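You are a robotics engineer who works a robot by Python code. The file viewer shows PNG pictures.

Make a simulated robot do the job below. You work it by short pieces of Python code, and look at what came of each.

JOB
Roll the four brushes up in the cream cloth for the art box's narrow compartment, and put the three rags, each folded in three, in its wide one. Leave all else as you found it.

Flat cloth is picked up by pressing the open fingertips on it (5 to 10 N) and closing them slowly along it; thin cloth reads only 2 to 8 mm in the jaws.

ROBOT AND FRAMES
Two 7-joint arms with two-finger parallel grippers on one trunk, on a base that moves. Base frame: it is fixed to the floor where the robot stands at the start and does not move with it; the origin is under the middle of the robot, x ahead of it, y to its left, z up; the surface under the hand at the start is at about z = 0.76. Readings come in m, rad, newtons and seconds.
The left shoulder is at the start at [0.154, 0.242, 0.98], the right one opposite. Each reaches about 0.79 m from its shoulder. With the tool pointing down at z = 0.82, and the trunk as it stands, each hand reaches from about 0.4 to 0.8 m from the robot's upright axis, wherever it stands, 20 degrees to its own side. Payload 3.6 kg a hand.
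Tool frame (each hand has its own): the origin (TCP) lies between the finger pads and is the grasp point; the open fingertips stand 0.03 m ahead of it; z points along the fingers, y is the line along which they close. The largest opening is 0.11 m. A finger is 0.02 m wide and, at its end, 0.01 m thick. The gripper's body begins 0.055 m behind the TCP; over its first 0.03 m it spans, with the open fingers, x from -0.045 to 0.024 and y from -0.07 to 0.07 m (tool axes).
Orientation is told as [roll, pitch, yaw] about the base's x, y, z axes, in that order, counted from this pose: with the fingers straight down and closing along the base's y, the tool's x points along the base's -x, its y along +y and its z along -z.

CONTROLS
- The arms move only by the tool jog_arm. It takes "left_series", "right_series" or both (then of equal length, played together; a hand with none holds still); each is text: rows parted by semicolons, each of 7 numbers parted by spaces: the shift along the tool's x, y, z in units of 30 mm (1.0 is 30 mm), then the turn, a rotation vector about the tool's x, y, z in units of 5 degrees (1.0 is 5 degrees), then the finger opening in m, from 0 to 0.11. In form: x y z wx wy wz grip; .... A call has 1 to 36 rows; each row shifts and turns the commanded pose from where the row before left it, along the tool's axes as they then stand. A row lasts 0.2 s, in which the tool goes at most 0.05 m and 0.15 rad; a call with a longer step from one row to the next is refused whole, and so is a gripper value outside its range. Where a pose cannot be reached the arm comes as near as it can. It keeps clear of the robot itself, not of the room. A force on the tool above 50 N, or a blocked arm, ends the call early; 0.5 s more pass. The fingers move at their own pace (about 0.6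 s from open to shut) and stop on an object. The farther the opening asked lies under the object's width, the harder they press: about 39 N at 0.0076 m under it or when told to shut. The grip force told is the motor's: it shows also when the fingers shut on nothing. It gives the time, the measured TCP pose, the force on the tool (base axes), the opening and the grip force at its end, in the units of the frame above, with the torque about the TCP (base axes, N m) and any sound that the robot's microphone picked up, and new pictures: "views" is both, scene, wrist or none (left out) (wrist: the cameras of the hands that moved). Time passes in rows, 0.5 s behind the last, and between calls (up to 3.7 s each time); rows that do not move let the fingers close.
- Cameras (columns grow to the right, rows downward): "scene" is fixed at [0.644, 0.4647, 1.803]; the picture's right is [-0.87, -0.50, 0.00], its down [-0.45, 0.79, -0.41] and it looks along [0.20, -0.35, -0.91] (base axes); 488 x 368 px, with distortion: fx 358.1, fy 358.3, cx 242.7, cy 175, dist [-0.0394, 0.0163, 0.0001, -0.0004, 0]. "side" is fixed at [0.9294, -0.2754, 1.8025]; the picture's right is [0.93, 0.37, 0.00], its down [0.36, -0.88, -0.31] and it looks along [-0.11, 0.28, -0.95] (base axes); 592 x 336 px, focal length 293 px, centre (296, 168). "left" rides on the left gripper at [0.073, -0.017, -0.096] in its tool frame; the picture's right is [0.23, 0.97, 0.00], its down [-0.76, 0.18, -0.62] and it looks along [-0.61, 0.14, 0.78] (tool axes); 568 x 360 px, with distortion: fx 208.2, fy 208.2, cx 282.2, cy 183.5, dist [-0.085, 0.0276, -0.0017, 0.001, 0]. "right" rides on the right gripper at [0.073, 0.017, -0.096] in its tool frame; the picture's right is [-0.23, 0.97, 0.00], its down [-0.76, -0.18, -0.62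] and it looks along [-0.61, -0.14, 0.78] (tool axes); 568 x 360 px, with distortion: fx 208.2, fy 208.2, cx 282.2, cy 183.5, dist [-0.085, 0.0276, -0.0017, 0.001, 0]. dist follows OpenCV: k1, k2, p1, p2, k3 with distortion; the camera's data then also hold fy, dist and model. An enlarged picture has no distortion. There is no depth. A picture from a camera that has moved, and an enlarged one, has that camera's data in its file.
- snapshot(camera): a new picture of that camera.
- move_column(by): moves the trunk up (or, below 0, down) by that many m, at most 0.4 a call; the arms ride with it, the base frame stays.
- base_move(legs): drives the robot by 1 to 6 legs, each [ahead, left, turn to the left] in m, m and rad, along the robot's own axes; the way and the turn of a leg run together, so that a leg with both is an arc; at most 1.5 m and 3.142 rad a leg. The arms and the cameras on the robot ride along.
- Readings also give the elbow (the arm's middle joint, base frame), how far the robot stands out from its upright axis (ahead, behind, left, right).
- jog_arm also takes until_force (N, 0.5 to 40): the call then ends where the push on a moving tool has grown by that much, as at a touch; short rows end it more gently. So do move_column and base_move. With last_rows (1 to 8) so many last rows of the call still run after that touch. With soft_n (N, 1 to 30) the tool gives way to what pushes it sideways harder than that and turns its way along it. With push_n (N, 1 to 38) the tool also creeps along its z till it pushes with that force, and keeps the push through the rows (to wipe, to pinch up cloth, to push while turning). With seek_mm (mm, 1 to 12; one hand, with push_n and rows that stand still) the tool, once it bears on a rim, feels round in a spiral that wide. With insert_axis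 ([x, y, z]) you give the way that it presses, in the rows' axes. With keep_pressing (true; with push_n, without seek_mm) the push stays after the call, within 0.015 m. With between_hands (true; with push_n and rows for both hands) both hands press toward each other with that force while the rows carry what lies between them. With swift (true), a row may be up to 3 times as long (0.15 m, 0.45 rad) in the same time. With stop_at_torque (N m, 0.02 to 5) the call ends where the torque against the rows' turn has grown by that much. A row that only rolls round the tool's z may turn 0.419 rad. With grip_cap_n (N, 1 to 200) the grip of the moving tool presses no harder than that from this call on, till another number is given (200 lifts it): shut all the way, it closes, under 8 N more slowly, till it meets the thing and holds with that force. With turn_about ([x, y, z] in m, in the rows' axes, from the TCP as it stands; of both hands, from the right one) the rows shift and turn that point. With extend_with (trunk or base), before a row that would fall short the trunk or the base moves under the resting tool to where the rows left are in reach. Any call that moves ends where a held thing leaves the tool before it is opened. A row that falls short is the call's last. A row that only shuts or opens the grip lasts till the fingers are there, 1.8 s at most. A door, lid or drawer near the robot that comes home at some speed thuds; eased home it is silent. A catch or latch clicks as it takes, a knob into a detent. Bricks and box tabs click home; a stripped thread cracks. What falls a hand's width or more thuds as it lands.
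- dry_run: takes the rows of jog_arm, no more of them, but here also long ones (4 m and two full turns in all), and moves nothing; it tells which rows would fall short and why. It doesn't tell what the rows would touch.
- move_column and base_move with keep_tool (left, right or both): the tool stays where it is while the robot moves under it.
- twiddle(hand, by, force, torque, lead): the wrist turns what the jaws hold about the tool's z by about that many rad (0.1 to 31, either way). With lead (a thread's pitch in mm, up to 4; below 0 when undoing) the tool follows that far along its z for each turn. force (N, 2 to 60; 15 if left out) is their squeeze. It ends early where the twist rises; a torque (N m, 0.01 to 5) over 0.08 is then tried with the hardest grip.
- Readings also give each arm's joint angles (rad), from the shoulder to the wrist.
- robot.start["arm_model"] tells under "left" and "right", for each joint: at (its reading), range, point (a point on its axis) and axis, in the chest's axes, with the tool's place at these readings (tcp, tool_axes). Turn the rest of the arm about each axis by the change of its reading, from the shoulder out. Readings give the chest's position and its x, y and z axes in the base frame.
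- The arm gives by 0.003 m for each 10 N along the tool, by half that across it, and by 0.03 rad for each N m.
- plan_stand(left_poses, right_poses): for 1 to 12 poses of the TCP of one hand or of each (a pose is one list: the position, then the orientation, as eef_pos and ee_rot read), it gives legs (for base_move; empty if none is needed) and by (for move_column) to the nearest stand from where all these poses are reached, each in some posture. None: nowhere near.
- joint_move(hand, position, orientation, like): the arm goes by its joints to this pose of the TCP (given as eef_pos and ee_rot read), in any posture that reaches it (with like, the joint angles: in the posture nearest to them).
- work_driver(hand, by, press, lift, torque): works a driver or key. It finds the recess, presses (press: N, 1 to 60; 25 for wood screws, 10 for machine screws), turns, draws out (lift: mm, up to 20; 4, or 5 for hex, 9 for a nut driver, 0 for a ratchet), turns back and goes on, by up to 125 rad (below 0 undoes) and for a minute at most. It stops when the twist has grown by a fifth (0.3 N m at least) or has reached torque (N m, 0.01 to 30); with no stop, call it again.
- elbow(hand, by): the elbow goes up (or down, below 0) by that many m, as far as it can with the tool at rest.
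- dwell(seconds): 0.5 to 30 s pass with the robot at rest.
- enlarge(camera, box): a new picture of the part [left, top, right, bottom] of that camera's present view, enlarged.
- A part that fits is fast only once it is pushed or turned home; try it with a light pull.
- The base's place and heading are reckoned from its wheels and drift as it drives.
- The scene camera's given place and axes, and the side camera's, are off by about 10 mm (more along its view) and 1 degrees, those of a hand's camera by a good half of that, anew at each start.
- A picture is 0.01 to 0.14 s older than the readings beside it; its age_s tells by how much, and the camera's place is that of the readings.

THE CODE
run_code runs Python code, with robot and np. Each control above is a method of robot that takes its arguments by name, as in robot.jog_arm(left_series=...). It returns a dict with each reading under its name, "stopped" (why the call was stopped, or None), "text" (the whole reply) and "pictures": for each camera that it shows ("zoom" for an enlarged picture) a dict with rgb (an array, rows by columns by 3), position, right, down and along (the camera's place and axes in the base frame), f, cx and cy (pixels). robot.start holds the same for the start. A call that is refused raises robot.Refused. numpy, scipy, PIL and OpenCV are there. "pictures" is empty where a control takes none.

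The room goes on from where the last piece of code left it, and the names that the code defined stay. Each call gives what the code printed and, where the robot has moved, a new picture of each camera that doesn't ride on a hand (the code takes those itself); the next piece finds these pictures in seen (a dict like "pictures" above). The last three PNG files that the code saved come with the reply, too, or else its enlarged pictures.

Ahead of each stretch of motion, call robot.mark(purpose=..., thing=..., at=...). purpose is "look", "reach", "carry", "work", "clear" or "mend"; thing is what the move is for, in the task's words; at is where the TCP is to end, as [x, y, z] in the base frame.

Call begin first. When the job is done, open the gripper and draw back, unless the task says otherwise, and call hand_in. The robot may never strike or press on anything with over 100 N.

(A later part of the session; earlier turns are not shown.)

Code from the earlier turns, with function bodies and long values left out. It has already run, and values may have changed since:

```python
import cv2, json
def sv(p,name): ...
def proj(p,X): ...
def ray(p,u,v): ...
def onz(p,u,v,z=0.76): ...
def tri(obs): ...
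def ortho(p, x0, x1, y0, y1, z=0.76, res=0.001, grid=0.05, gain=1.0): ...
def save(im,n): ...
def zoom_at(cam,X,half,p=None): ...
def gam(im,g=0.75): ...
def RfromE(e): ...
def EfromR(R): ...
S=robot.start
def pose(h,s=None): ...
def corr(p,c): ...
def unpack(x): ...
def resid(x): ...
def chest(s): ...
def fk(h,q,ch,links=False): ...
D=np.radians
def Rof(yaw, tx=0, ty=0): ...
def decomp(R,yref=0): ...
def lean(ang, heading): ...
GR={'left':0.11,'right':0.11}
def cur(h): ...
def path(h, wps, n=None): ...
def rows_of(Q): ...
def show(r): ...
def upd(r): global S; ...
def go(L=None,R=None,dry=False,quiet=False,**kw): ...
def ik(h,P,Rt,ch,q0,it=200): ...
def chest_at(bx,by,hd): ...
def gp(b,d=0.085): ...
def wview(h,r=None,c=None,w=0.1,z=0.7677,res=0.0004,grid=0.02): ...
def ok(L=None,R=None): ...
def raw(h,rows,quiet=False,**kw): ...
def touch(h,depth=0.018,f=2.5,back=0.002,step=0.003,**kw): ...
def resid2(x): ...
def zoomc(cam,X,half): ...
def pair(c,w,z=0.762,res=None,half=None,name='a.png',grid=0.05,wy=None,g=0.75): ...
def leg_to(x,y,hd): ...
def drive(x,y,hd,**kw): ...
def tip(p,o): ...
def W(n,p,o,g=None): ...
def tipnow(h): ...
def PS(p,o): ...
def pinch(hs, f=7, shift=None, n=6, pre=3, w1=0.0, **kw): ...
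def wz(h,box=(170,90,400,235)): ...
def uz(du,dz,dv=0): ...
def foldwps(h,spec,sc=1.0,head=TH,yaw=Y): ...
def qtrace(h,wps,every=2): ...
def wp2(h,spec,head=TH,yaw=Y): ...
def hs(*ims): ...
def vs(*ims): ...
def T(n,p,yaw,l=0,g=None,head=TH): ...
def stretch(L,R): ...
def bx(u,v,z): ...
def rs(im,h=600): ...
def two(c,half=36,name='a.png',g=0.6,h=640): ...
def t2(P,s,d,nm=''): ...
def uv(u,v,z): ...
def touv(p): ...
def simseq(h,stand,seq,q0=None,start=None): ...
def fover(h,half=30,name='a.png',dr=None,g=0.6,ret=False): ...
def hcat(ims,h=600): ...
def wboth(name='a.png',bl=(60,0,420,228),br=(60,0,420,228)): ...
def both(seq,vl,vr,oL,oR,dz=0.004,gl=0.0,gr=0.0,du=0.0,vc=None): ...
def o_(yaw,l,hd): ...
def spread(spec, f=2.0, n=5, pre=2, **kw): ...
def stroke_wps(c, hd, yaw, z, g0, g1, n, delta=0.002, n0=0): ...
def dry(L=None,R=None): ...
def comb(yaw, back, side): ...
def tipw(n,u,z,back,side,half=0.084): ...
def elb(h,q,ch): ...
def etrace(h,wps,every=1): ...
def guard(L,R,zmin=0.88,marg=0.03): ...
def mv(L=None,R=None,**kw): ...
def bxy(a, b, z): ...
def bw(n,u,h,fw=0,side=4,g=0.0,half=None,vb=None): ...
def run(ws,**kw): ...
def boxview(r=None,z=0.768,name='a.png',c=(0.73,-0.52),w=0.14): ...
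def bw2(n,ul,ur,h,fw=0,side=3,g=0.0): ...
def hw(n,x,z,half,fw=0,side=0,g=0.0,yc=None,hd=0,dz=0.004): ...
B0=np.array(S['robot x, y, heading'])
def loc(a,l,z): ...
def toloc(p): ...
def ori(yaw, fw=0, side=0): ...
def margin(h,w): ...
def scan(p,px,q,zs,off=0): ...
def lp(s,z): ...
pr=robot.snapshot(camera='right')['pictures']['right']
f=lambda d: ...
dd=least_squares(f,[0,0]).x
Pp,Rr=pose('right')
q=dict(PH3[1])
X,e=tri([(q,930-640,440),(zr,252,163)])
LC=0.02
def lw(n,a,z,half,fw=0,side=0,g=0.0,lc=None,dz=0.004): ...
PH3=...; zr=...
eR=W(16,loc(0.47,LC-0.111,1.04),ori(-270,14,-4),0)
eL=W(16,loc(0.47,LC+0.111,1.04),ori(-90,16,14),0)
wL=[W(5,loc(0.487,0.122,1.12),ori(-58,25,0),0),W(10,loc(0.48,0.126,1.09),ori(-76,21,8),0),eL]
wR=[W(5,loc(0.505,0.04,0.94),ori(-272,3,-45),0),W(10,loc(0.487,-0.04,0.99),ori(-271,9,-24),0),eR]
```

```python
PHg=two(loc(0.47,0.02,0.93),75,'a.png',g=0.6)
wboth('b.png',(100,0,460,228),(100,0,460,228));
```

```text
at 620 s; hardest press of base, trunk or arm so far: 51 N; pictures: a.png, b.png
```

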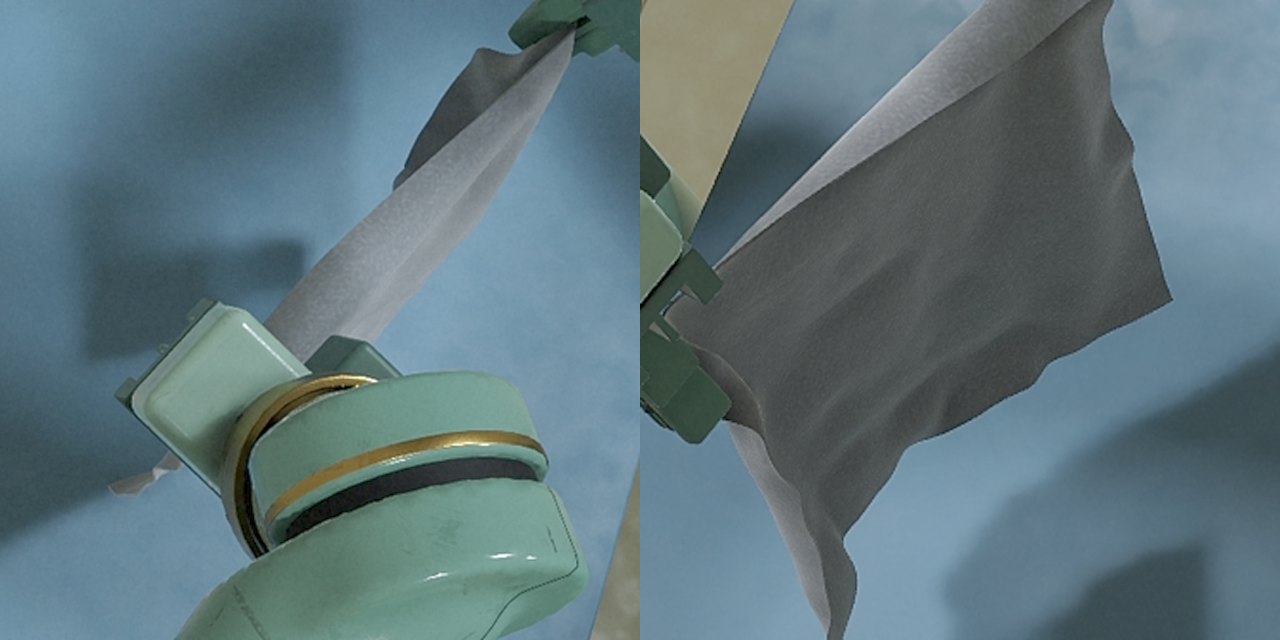

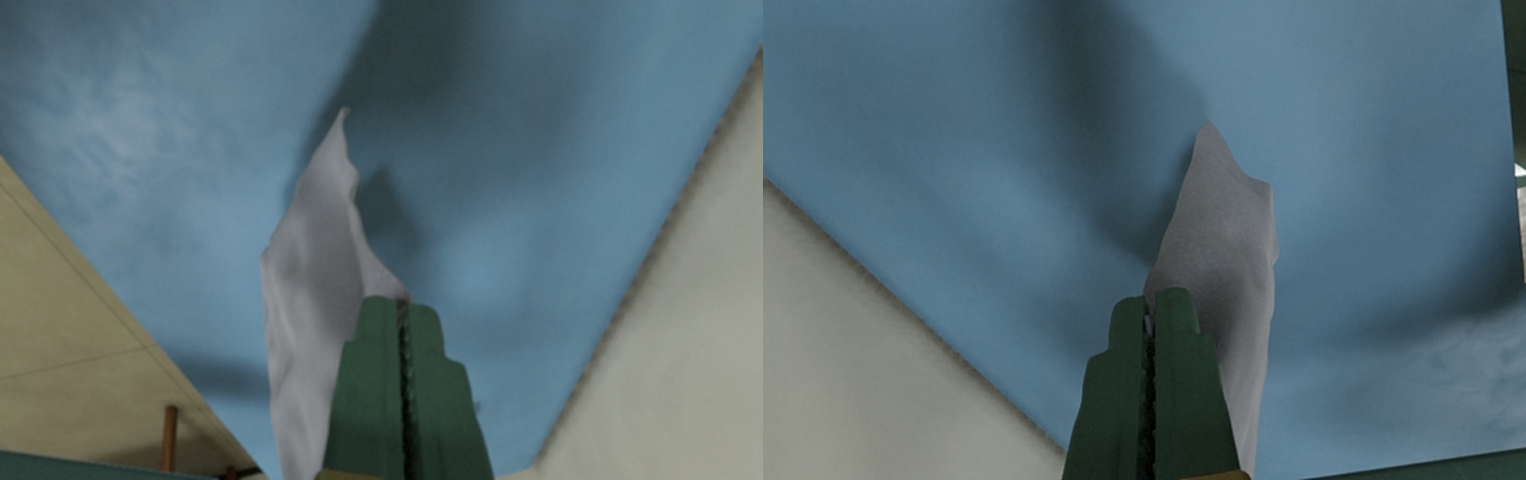

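```python
def lw2(n,a,z,half,fw,sl,sr,g=0.0,dz=0.004):
    return W(n,loc(a,LC+half,z),ori(-90,fw,sl),g),W(n,loc(a,LC-half,z+dz),ori(-270,fw,-sr),g)
ws=[lw2(4,0.42,1.012,0.113,16,13,3),lw2(7,0.43,0.975,0.114,14,11,2),lw2(11,0.50,0.91,0.115,10,7,1),lw2(15,0.59,0.84,0.115,6,4,0),lw2(19,0.66,0.79,0.115,3,2,0),lw2(22,0.685,0.772,0.115,1,0,0)]
print(margin('left',[w[0] for w in ws]),margin('right',[w[1] for w in ws]))
robot.mark(purpose="work",thing="grey rag",at=list(loc(0.685,LC-0.115,0.80).round(3)))
r=run(ws,views='wrist')
cc=loc(0.57,LC,0.765)
pair(cc[:2],0.19,name='a.png',g=0.6)
wboth('b.png',(100,0,460,228),(100,0,460,228));
```

```text
(np.float64(0.938), np.float64(0.16), 5, np.float64(0.0001), array([ 1.65,  0.22, -1.04,  1.  ,  1.87, -2.23, -0.13])) (np.float64(1.007), np.float64(0.346), 4, np.float64(0.0002), array([ 1.91,  0.17, -1.62,  0.91, -2.13,  1.84,  1.73]))
t=624.5 stopped=None base [0.1153, 0.2021, -0.232]
  left [0.8118 0.176  0.8019] [-103.2   -0.2   -1.1] F [-0.1, -0.5, 0.2] w 0.0022 gf 38.9 q [ 1.64  0.23 -1.05  1.02  1.88 -2.23 -0.12]
  right [ 0.7609 -0.0474  0.8059] [-283.2   -0.1   -1.1] F [0.0, 0.7, -0.4] w 0.0019 gf 39.0 q [ 1.91  0.17 -1.62  0.91 -2.14  1.83  1.73]
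  > left joints allow a turn about the tool's z of: [2.967, -3.316] | right joints allow a turn about the tool's z of: [1.396, -4.712] | hardest press of base, trunk or arm so far: 51 N | stops so far: 2
at 625 s; hardest press of base, trunk or arm so far: 51 N; pictures: scene, side, a.png, b.png
```

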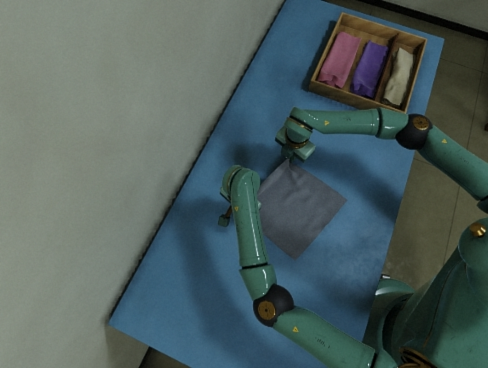

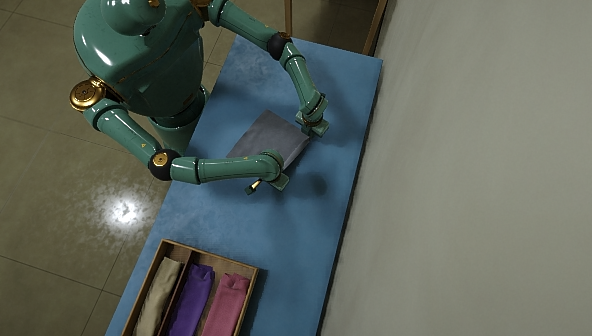

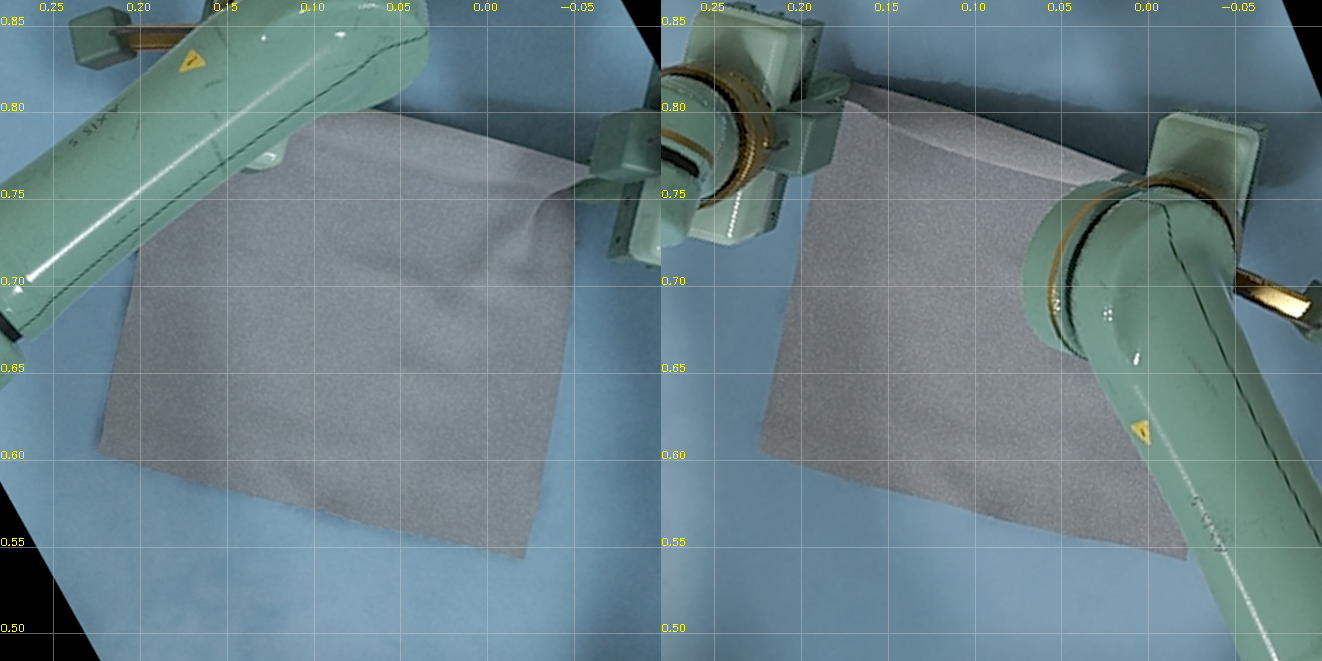

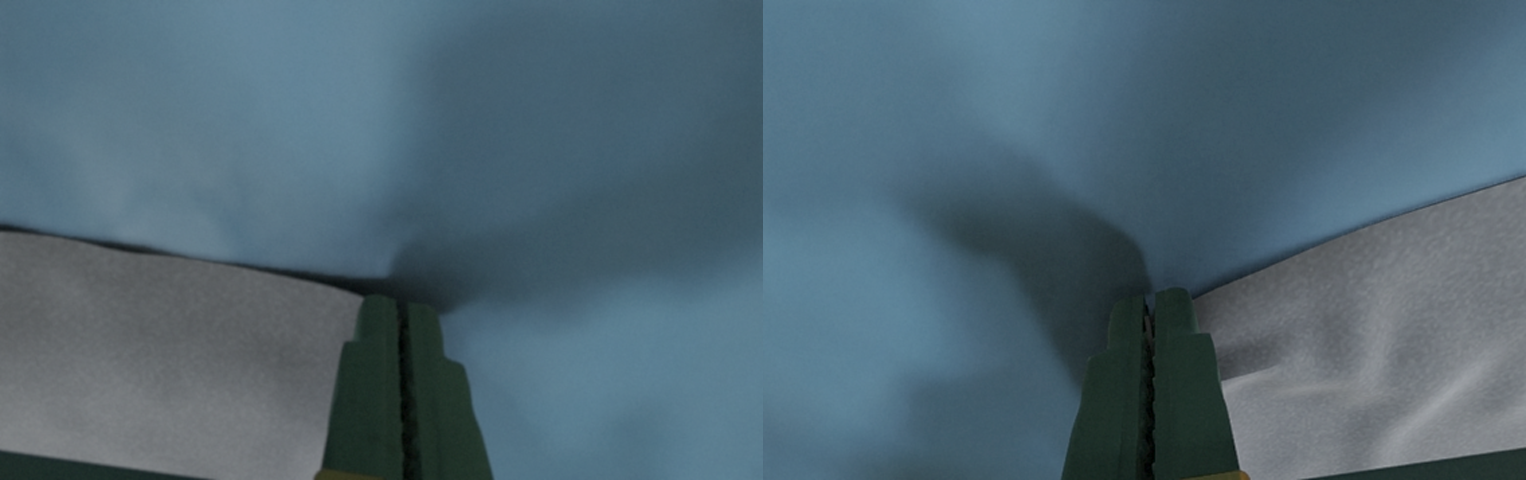

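```python
robot.mark(purpose="work",thing="grey rag",at=list(loc(0.695,LC-0.115,0.79).round(3)))
r=run([lw2(3,0.679,0.762,0.115,1,0,0)])
fx=np.array([np.cos(B0[2]),np.sin(B0[2])])
r=spread({'left':(0.034,0.016*fx),'right':(0.044,0.020*fx)},f=3,views='wrist')
print(toloc(tipnow('left')),tipnow('left')[2],toloc(tipnow('right')),tipnow('right')[2])
wboth('b.png',(150,60,410,225),(150,60,410,225))
two(loc(0.69,LC,0.77),70,'a.png');
```

```text
t=625.6 stopped=None base [0.1154, 0.2021, -0.232]
  left [0.807  0.1776 0.7923] [-103.1   -0.4   -1. ] F [-0.1, -0.7, 0.4] w 0.0022 gf 39.0 q [ 1.62  0.25 -1.05  1.05  1.87 -2.22 -0.11]
  right [ 0.7534 -0.0465  0.797 ] [-283.3   -0.1   -1.1] F [0.7, 0.7, 1.7] w 0.0019 gf 38.8 q [ 1.9   0.2  -1.61  0.98 -2.14  1.82  1.77]
  > left joints allow a turn about the tool's z of: [2.967, -3.316] | right joints allow a turn about the tool's z of: [1.396, -4.712] | hardest press of base, trunk or arm so far: 51 N | stops so far: 2
t=627.4 stopped=None base [0.1153, 0.2021, -0.232]
  left [0.8229 0.1744 0.7879] [-103.2   -0.3   -0.8] F [0.3, -0.1, -0.2] w 0.034 gf 0.1 q [ 1.64  0.19 -1.03  0.9   1.8  -2.17 -0.22]
  right [ 0.7726 -0.051   0.7946] [-283.3    0.    -0.6] F [-1.0, 0.2, 3.9] w 0.044 gf 0.2 q [ 1.89  0.11 -1.62  0.77 -2.12  1.82  1.66]
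  > left joints allow a turn about the tool's z of: [2.793, -3.316] | right joints allow a turn about the tool's z of: [1.396, -4.712] | hardest press of base, trunk or arm so far: 51 N | stops so far: 2
[0.6953 0.1357] 0.7579029999460805 [ 0.6981 -0.0951] 0.7646016349806488
at 628 s; hardest press of base, trunk or arm so far: 51 N; pictures: scene, side, b.png, a.png
```

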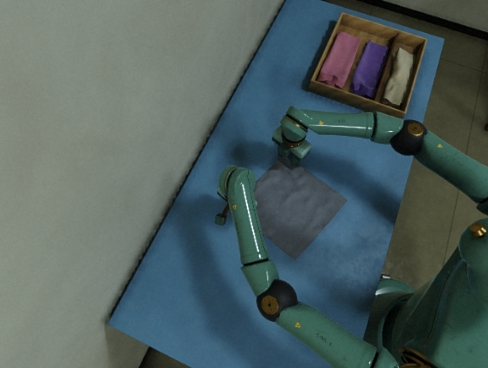

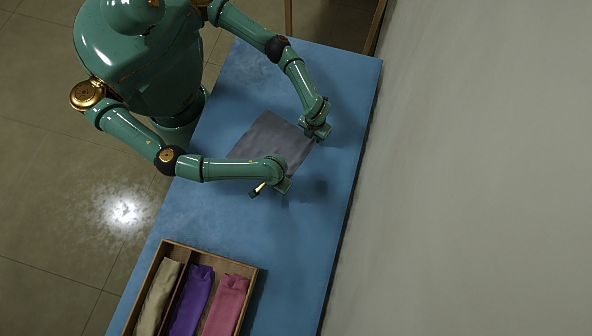

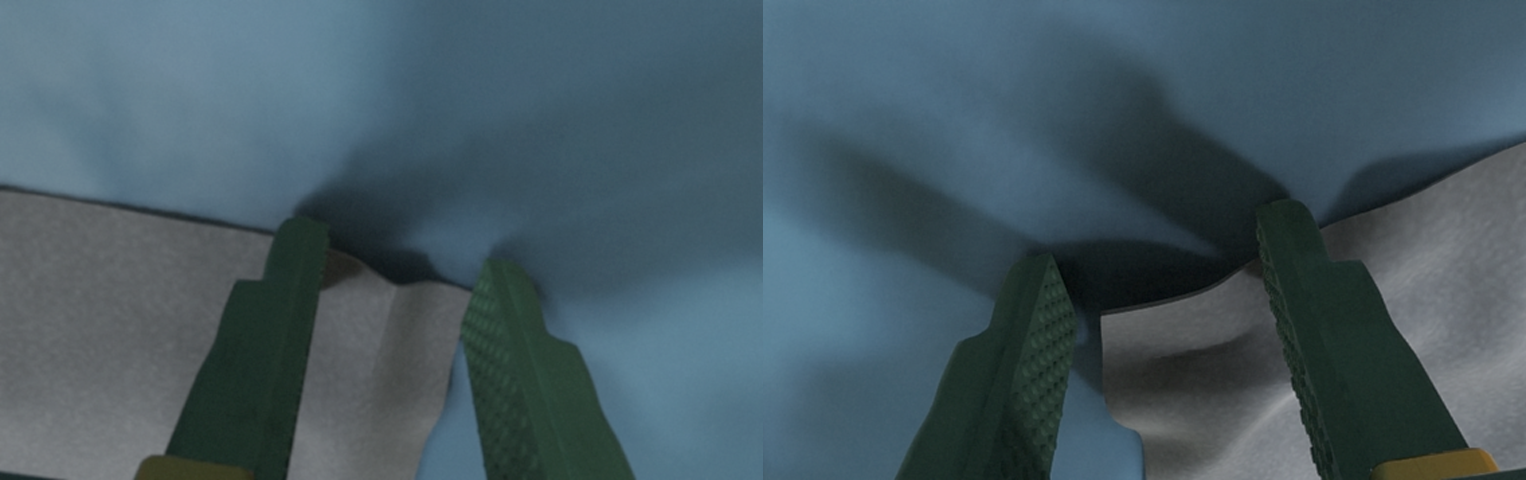

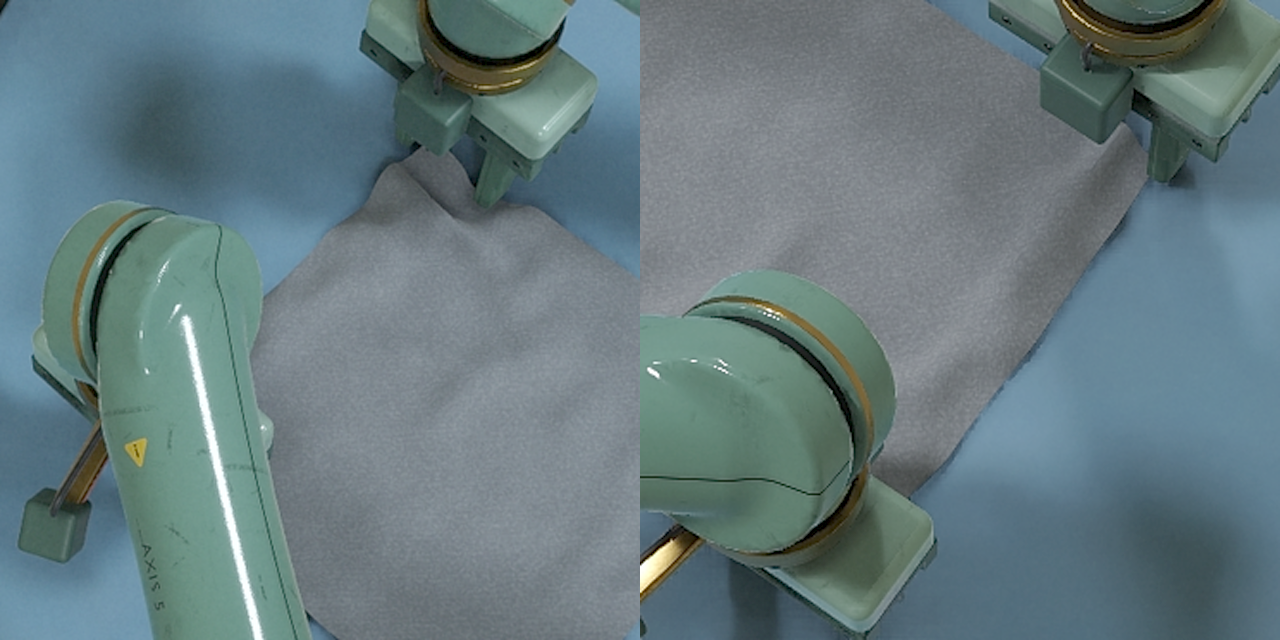

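```python
robot.mark(purpose="reach",thing="grey rag",at=list(loc(0.643,LC-0.125,0.795).round(3)))
wL=[W(3,loc(0.690,0.136,0.785),ori(-90),0.034),W(7,loc(0.643,0.134,0.785),ori(-90),0.034)]
wR=[W(3,loc(0.693,-0.096,0.792),ori(-270),0.044),W(7,loc(0.643,-0.104,0.79),ori(-270),0.034)]
r=mv(L=wL,R=wR,views='wrist')
def lview(h,p,c,w=0.14,wy=0.06,z=0.76,res=0.0003):
    # ortho in the local frame: up = ahead, left = left
    A=np.arange(c[0]+w,c[0]-w,-res); Ls=np.arange(c[1]+wy,c[1]-wy,-res)
    aa,ll=np.meshgrid(A,Ls,indexing='ij'); cs,sn=np.cos(B0[2]),np.sin(B0[2])
    X=np.stack([B0[0]+aa*cs-ll*sn,B0[1]+aa*sn+ll*cs,np.full_like(aa,z)],-1)
    uvp=proj(p,X.reshape(-1,3)).reshape(*aa.shape,2).astype(np.float32)
    im=gam(cv2.remap(p['rgb'],uvp[...,0],uvp[...,1],cv2.INTER_CUBIC)).copy()
    for a in np.arange(np.ceil((c[0]-w)/0.02)*0.02,c[0]+w,0.02):
        y=int((c[0]+w-a)/res); im[y:y+1,:]=im[y:y+1,:]//2+100; cv2.putText(im,'%.2f'%a,(2,y-2),0,0.4,(255,255,0),1)
    for l in np.arange(np.ceil((c[1]-wy)/0.02)*0.02,c[1]+wy,0.02):
        x=int((c[1]+wy-l)/res); im[:,x:x+1]=im[:,x:x+1]//2+100; cv2.putText(im,'%.2f'%l,(x+2,12),0,0.4,(255,255,0),1)
    if h:
        P,R=pose(h)
        for s in (-1,1):
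            q=[toloc(P+R@np.array([a,s*(S[h+'_gripper_width']/2+b),0.03])) for a,b in ((-.01,0),(.01,0),(.01,.01),(-.01,.01))]
            cv2.polylines(im,[np.array([[(c[1]+wy-x[1])/res,(c[0]+w-x[0])/res] for x in q]).round().astype(np.int32)],True,(255,0,0),1)
    return im
save(hcat([lview('left',r['pictures']['left'],(0.60,0.13),0.15),lview('right',r['pictures']['right'],(0.60,-0.11),0.15,z=0.765)],1000),'a.png')
```

```text
t=629.7 stopped=None base [0.1153, 0.2021, -0.232]
  left [0.7724 0.1847 0.8139] [-103.6   -0.1   -0.1] F [0.2, -0.4, -0.1] w 0.034 gf 0.1 q [ 1.64  0.34 -1.1   1.28  2.05 -2.32  0.1 ]
  right [ 0.7174 -0.0468  0.8183] [-283.3   -0.3   -0.5] F [0.1, -0.1, -0.4] w 0.0329 gf 0.0 q [ 1.94  0.32 -1.61  1.24 -2.15  1.87  1.89]
  > left joints allow a turn about the tool's z of: [3.316, -3.491] | right joints allow a turn about the tool's z of: [1.396, -4.887] | hardest press of base, trunk or arm so far: 51 N | stops so far: 2
at 630 s; hardest press of base, trunk or arm so far: 51 N; pictures: scene, side, a.png
```

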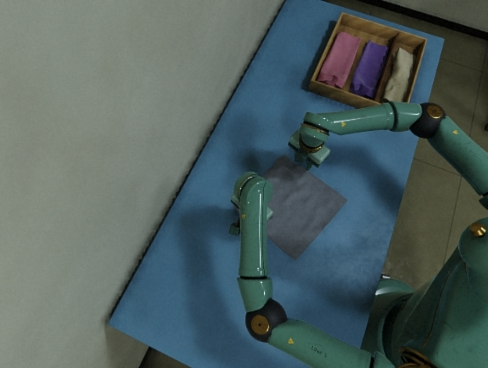

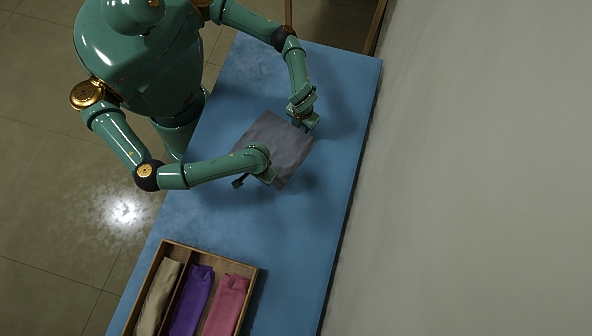

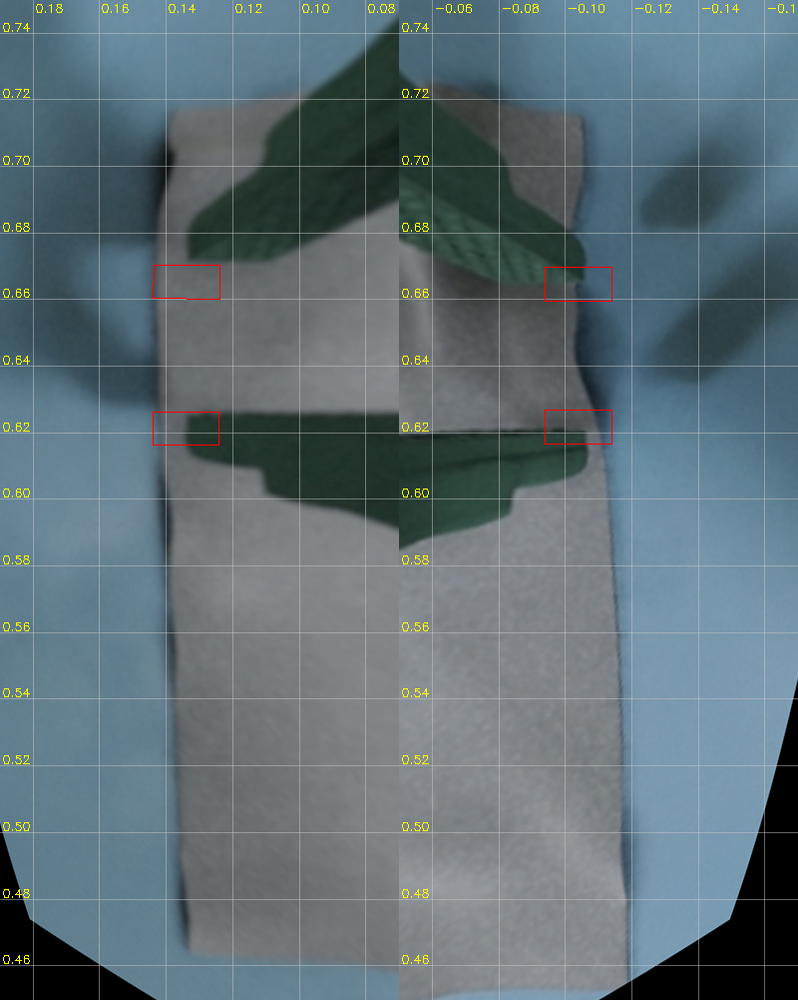

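```python
robot.mark(purpose="reach",thing="grey rag",at=list(loc(0.636,-0.0995,0.795).round(3)))
wL=[W(4,loc(0.634,0.137,0.7612),ori(-89),0.034)]
wR=[W(4,loc(0.636,-0.0995,0.7675),ori(-269),0.034)]
r=mv(L=wL,R=wR)
r=pinch(['left','right'],f=7,pre=3,n=9,views='wrist')
print(toloc(tipnow('left')),tipnow('left')[2],toloc(tipnow('right')),tipnow('right')[2])
wboth('b.png',(150,60,410,225),(150,60,410,225))
two(loc(0.62,LC,0.77),75,'a.png');
```

```text
t=630.8 stopped=None base [0.1153, 0.2021, -0.232]
  left [0.7638 0.189  0.7917] [-102.4   -0.1   -0.1] F [0.0, 0.0, -0.1] w 0.034 gf 0.2 q [ 1.59  0.37 -1.11  1.34  2.01 -2.28  0.12]
  right [ 0.7115 -0.0413  0.7979] [-282.3    0.1   -0. ] F [0.1, -0.2, -0.3] w 0.0329 gf 0.1 q [ 1.9   0.33 -1.61  1.26 -2.16  1.84  1.91]
  > left joints allow a turn about the tool's z of: [3.316, -3.491] | right joints allow a turn about the tool's z of: [1.396, -4.887] | hardest press of base, trunk or arm so far: 51 N | stops so far: 2
t=635.1 stopped=stopped in row 11 (right hand): the held thing left the tool; the commanded pose is now the measured one base [0.1154, 0.2021, -0.232]
  left [0.7634 0.1887 0.7876] [-102.2    0.     0. ] F [0.0, -0.1, 1.6] w 0.0032 gf 1.9 q [ 1.58  0.37 -1.11  1.33  2.   -2.27  0.11]
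  right [ 0.7109 -0.0406  0.7941] [-282.4    0.3   -0.2] F [-0.4, 0.2, 1.3] w 0.0032 gf 1.2 q [ 1.89  0.33 -1.61  1.26 -2.16  1.83  1.92]
  > left joints allow a turn about the tool's z of: [3.316, -3.142] | right joints allow a turn about the tool's z of: [1.396, -4.887] | hardest press of base, trunk or arm so far: 51 N | stops so far: 2 | stopped in row 11 (right hand): the held thing left the tool; the commanded pose is now the measured one
[0.6337 0.136 ] 0.7575999999999999 [ 0.6354 -0.0991] 0.7641004349984488
at 635 s; hardest press of base, trunk or arm so far: 51 N; pictures: scene, side, b.png, a.png
```

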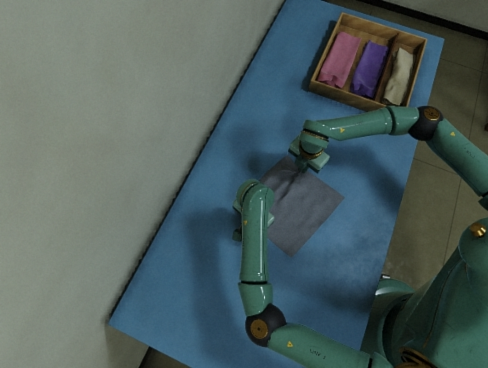

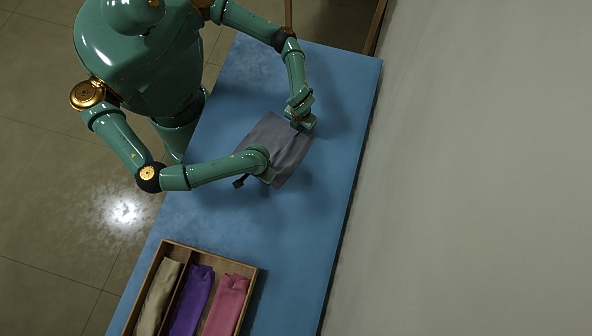

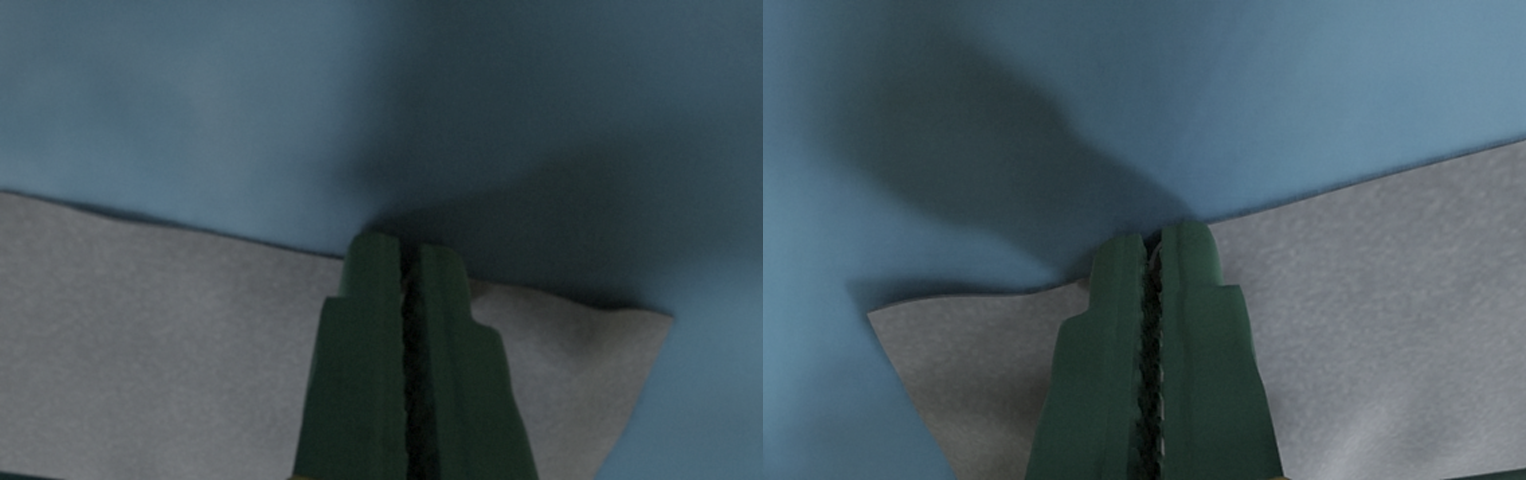

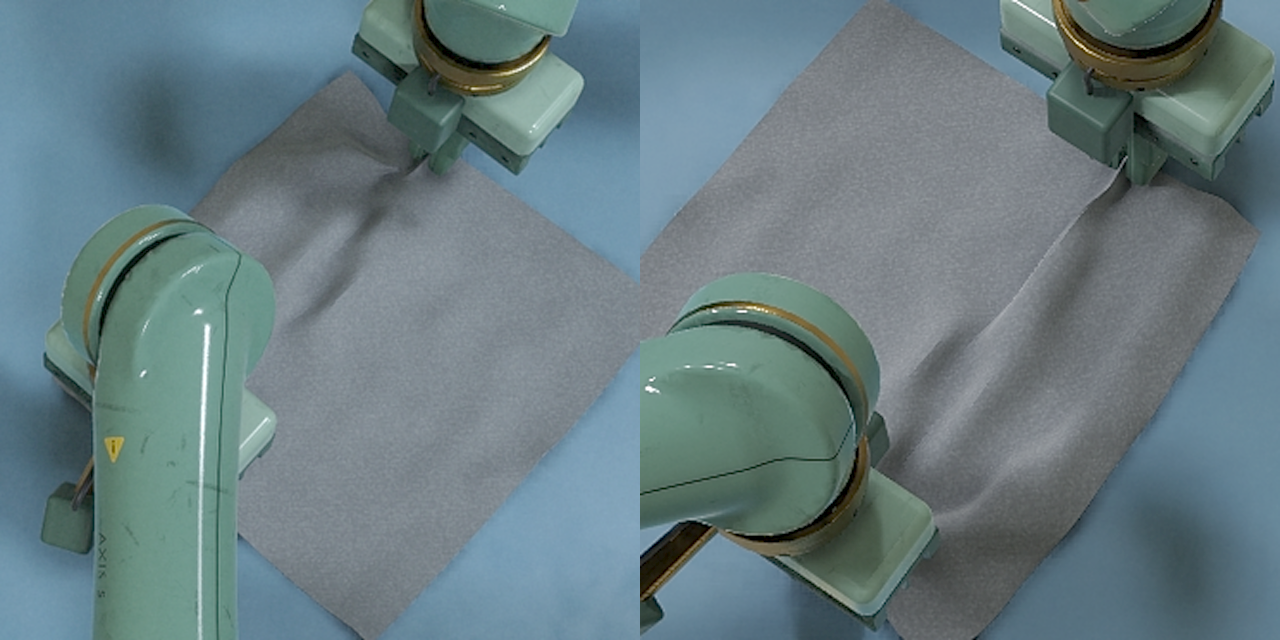

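```python
r=robot.jog_arm(left_series='0 0 0 0 0 0 0',right_series='0 0 0 0 0 0 0'); upd(r); show(r); GR['left']=GR['right']=0.0
wboth('b.png',(210,100,350,190),(210,100,350,190));
```

```text
t=635.5 stopped=None base [0.1154, 0.2021, -0.232]
  left [0.7638 0.1886 0.7876] [-102.2    0.     0.1] F [-0.3, 0.0, 1.0] w 0.0022 gf 38.5 q [ 1.58  0.37 -1.11  1.33  2.   -2.27  0.11]
  right [ 0.7113 -0.0407  0.7941] [-282.4    0.4   -0.1] F [-0.5, 0.0, 1.3] w 0.0024 gf 39.1 q [ 1.89  0.33 -1.61  1.26 -2.16  1.83  1.91]
  > left joints allow a turn about the tool's z of: [3.316, -3.142] | right joints allow a turn about the tool's z of: [1.396, -4.887] | hardest press of base, trunk or arm so far: 51 N | stops so far: 2
at 635 s; hardest press of base, trunk or arm so far: 51 N; pictures: scene, side, b.png
```

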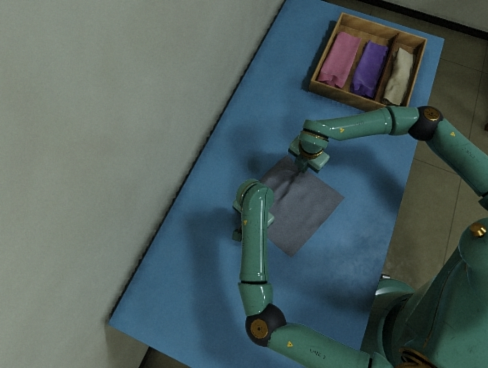

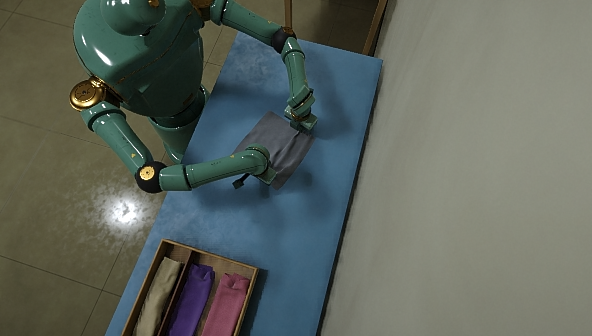

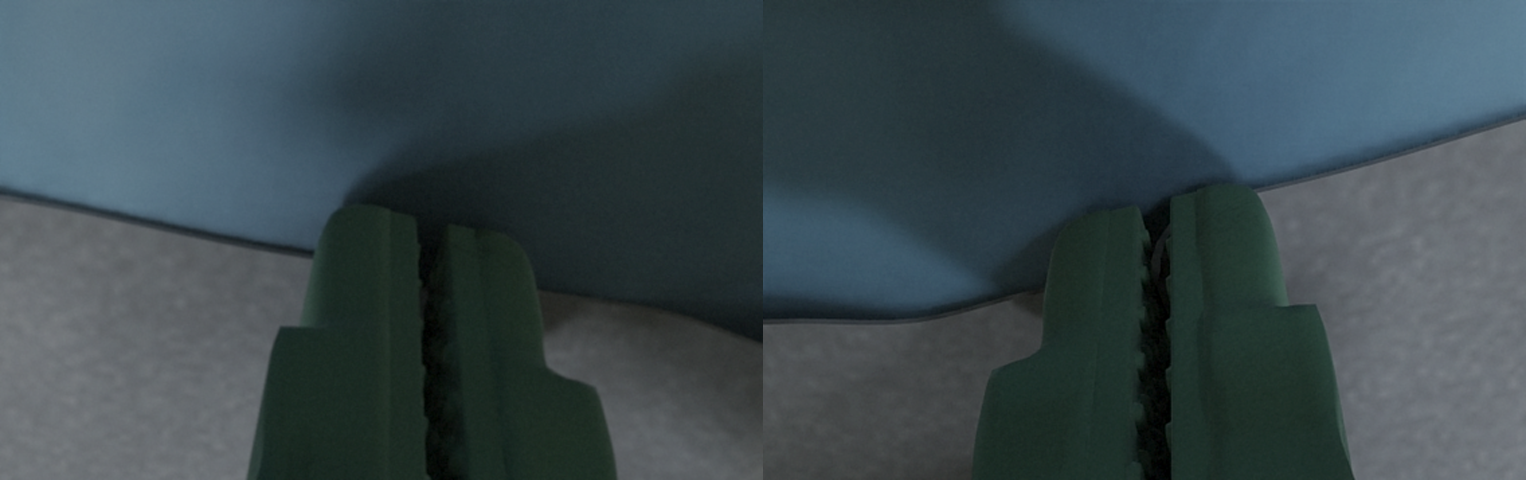

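```python
def lw3(n,a,z,lc,fw,sd,half=0.117,g=0.0):
    return W(n,loc(a,lc+half,z),ori(-90,fw,sd),g),W(n,loc(a,lc-half,z+0.005),ori(-270,fw,-sd),g)
for lc in (-0.03,0.0,0.018):
    ws=[lw3(4,0.625,0.84,0.018,3,2),lw3(12,0.575,1.005,lc,12,6),lw3(16,0.565,0.941,lc,12,4),lw3(20,0.53,0.906,lc,12,3),lw3(24,0.475,0.874,lc,10,3),lw3(28,0.492,0.837,lc,3,3),lw3(31,0.50,0.827,lc,-4,3),lw3(34,0.525,0.81,lc,-10,3),lw3(37,0.545,0.791,lc,-14,3),lw3(41,0.57,0.795,lc,-14,3),lw3(45,0.575,0.84,lc,-10,3)]
    print(lc,margin('left',[w[0] for w in ws]),margin('right',[w[1] for w in ws]))
    print('   lift only',margin('left',[w[0] for w in ws[:2]])[:3])
```

```text
-0.03 (np.float64(0.922), np.float64(0.346), 5, np.float64(0.0002), array([ 1.83,  0.34, -1.28,  1.38,  2.5 , -2.36,  0.37])) (np.float64(1.0), np.float64(0.309), 4, np.float64(0.0002), array([ 2.04,  0.52, -1.6 ,  1.45, -1.99,  2.07,  1.82]))
   lift only (np.float64(0.922), np.float64(0.346), 5)
0.0 (np.float64(0.922), np.float64(0.322), 5, np.float64(0.0002), array([ 1.82,  0.42, -1.27,  1.43,  2.52, -2.38,  0.35])) (np.float64(1.0), np.float64(0.344), 4, np.float64(0.0002), array([ 2.03,  0.45, -1.59,  1.42, -1.99,  2.06,  1.86]))
   lift only (np.float64(0.922), np.float64(0.322), 5)
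0.018 (np.float64(0.922), np.float64(0.308), 5, np.float64(0.0002), array([ 1.82,  0.47, -1.26,  1.45,  2.53, -2.39,  0.33])) (np.float64(1.0), np.float64(0.37), 4, np.float64(0.0002), array([ 2.03,  0.4 , -1.58,  1.39, -1.99,  2.06,  1.89]))
   lift only (np.float64(0.922), np.float64(0.308), 5)
at 635 s; hardest press of base, trunk or arm so far: 51 N; pictures: none, as the robot has not moved
```

```python
robot.mark(purpose="carry",thing="grey rag",at=list(bx(0.675,-0.705,1.04).round(3)))
r=run([lw3(4,0.622,0.835,0.018,3,2),lw3(13,0.575,1.01,0.0,12,6)])
b=uv(0.098,-0.588,0)
r=drive(b[0],b[1],5.5)
print(touv(S['robot x, y, heading']),touv(tipnow('left')),touv(tipnow('right')))
a,pl=wview('left',None,c=(0.73,-0.42),w=0.17,z=0.818,res=0.0005); bb,pr=wview('right',None,c=(0.75,-0.62),w=0.17,z=0.818,res=0.0005)
save(hcat([a,bb]),'a.png')
save(hcat([gam(pl['rgb']),gam(pr['rgb'])],480),'b.png')
```

```text
t=638.4 stopped=None base [0.1153, 0.2021, -0.232]
  left [0.6967 0.1885 1.0387] [-103.2   -8.7  -10.2] F [0.4, 0.0, -0.3] w 0.0022 gf 39.0 q [ 2.14  0.5  -1.18  1.61  2.55 -2.39  0.48]
  right [ 0.6415 -0.0454  1.0435] [-283.1    3.   -12.8] F [0.3, 0.1, -0.6] w 0.0024 gf 38.7 q [ 2.33  0.53 -1.44  1.59 -2.06  2.11  1.96]
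  > left joints allow a turn about the tool's z of: [3.84, -3.316] | right joints allow a turn about the tool's z of: [1.396, -5.061] | hardest press of base, trunk or arm so far: 51 N | stops so far: 2
t=643.0 stopped=None base [0.1469, -0.5815, 0.116]
  left [ 0.7017 -0.393   1.0381] [-83.5  -4.5 -12.8] F [0.3, 0.4, 0.0] w 0.0022 gf 39.2 q [ 2.14  0.5  -1.18  1.62  2.55 -2.39  0.48]
  right [ 0.7292 -0.6308  1.0435] [-263.2    7.4  -11.4] F [-0.1, 0.1, -0.3] w 0.0024 gf 38.8 q [ 2.33  0.53 -1.44  1.6  -2.06  2.11  1.97]
  > hardest press of base, trunk or arm so far: 51 N | stops so far: 2
[ 0.0905 -0.5929] [ 0.6672 -0.4614] [ 0.6716 -0.6945]
at 643 s; hardest press of base, trunk or arm so far: 51 N; pictures: scene, side, a.png, b.png
```

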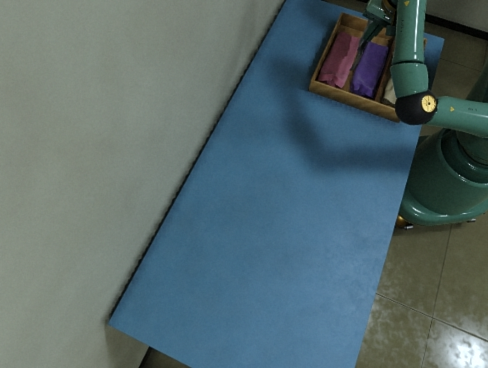

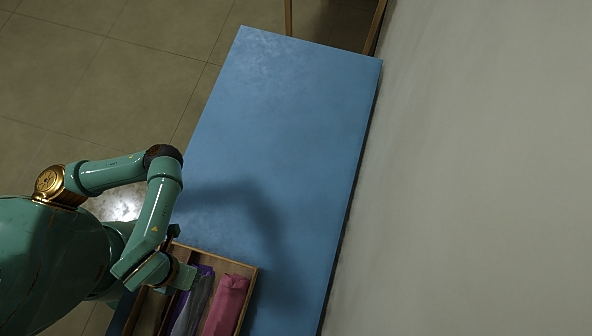

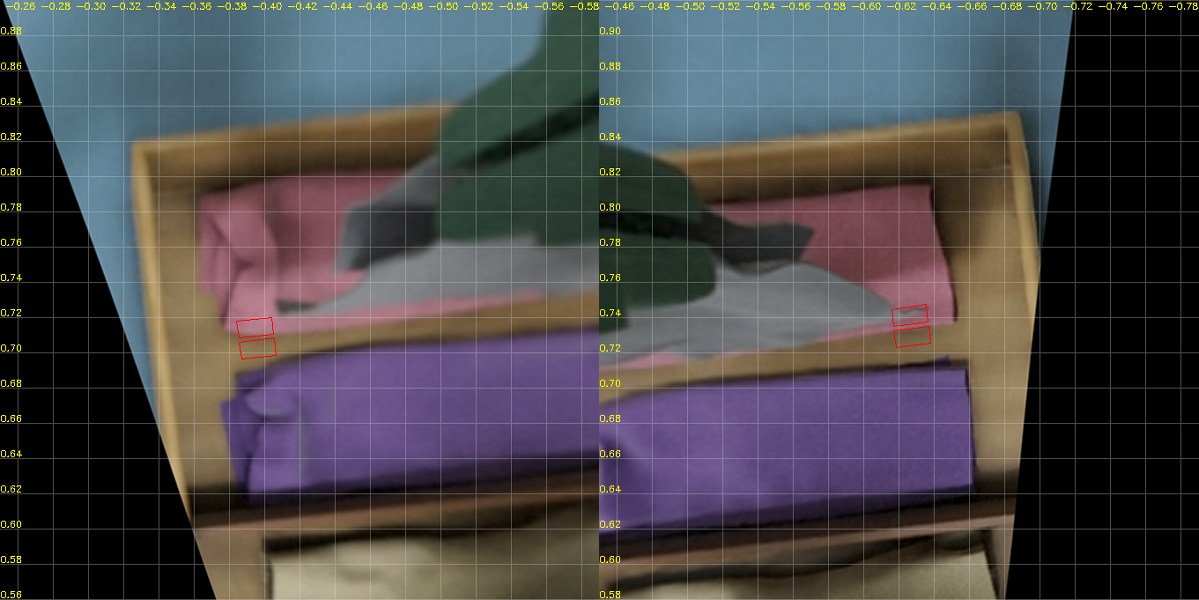

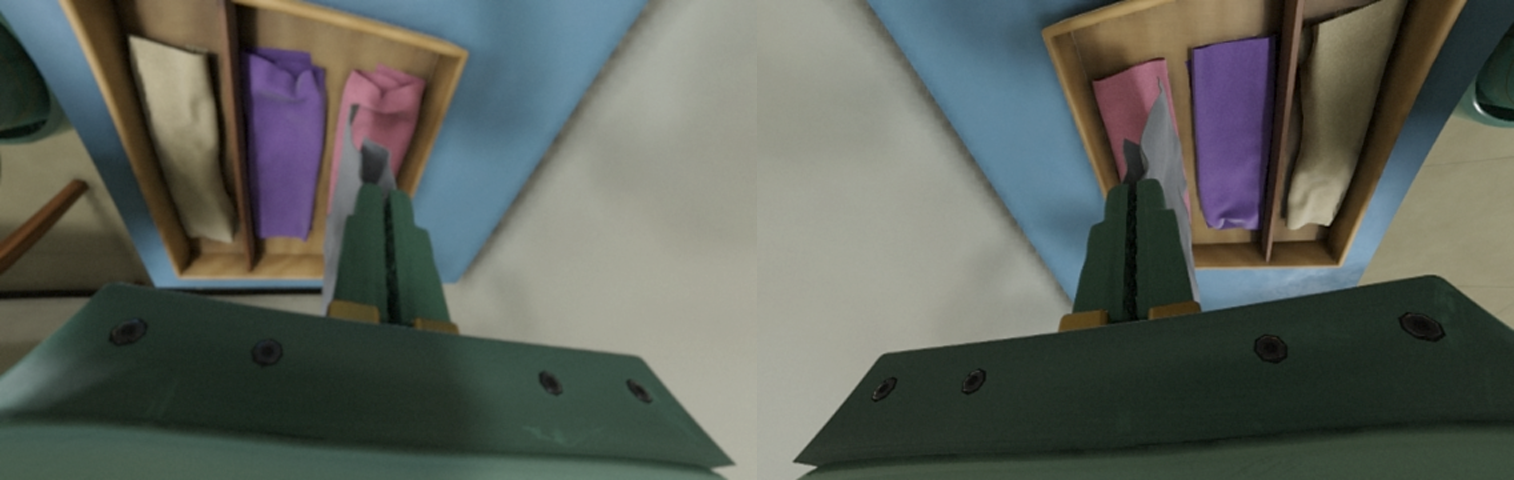

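```python
def uview(h,p,c,w=0.12,wy=0.09,z=0.775,res=0.0004):
    global B0
    keep=B0.copy(); B0=np.array([0,0,D(5.5)])
    try: im=lview(h,p,c,w,wy,z,res)
    finally: B0=keep
    return im
def ubox(r=None,z=0.776,name='a.png',u=0.655):
    P={h:(r['pictures'][h] if r else robot.snapshot(camera=h)['pictures'][h]) for h in ('left','right')}
    save(hcat([uview('left',P['left'],(u,-0.50),z=z),uview('right',P['right'],(u,-0.675),z=z+0.004)],800),name); return P
P=ubox()
zl,zr=wboth('b.png',(200,40,380,154),(190,30,370,144))
two(bx(0.66,-0.53,0.86),55,'c.png');
```

```text
at 643 s; hardest press of base, trunk or arm so far: 51 N; pictures: a.png, b.png, c.png
```

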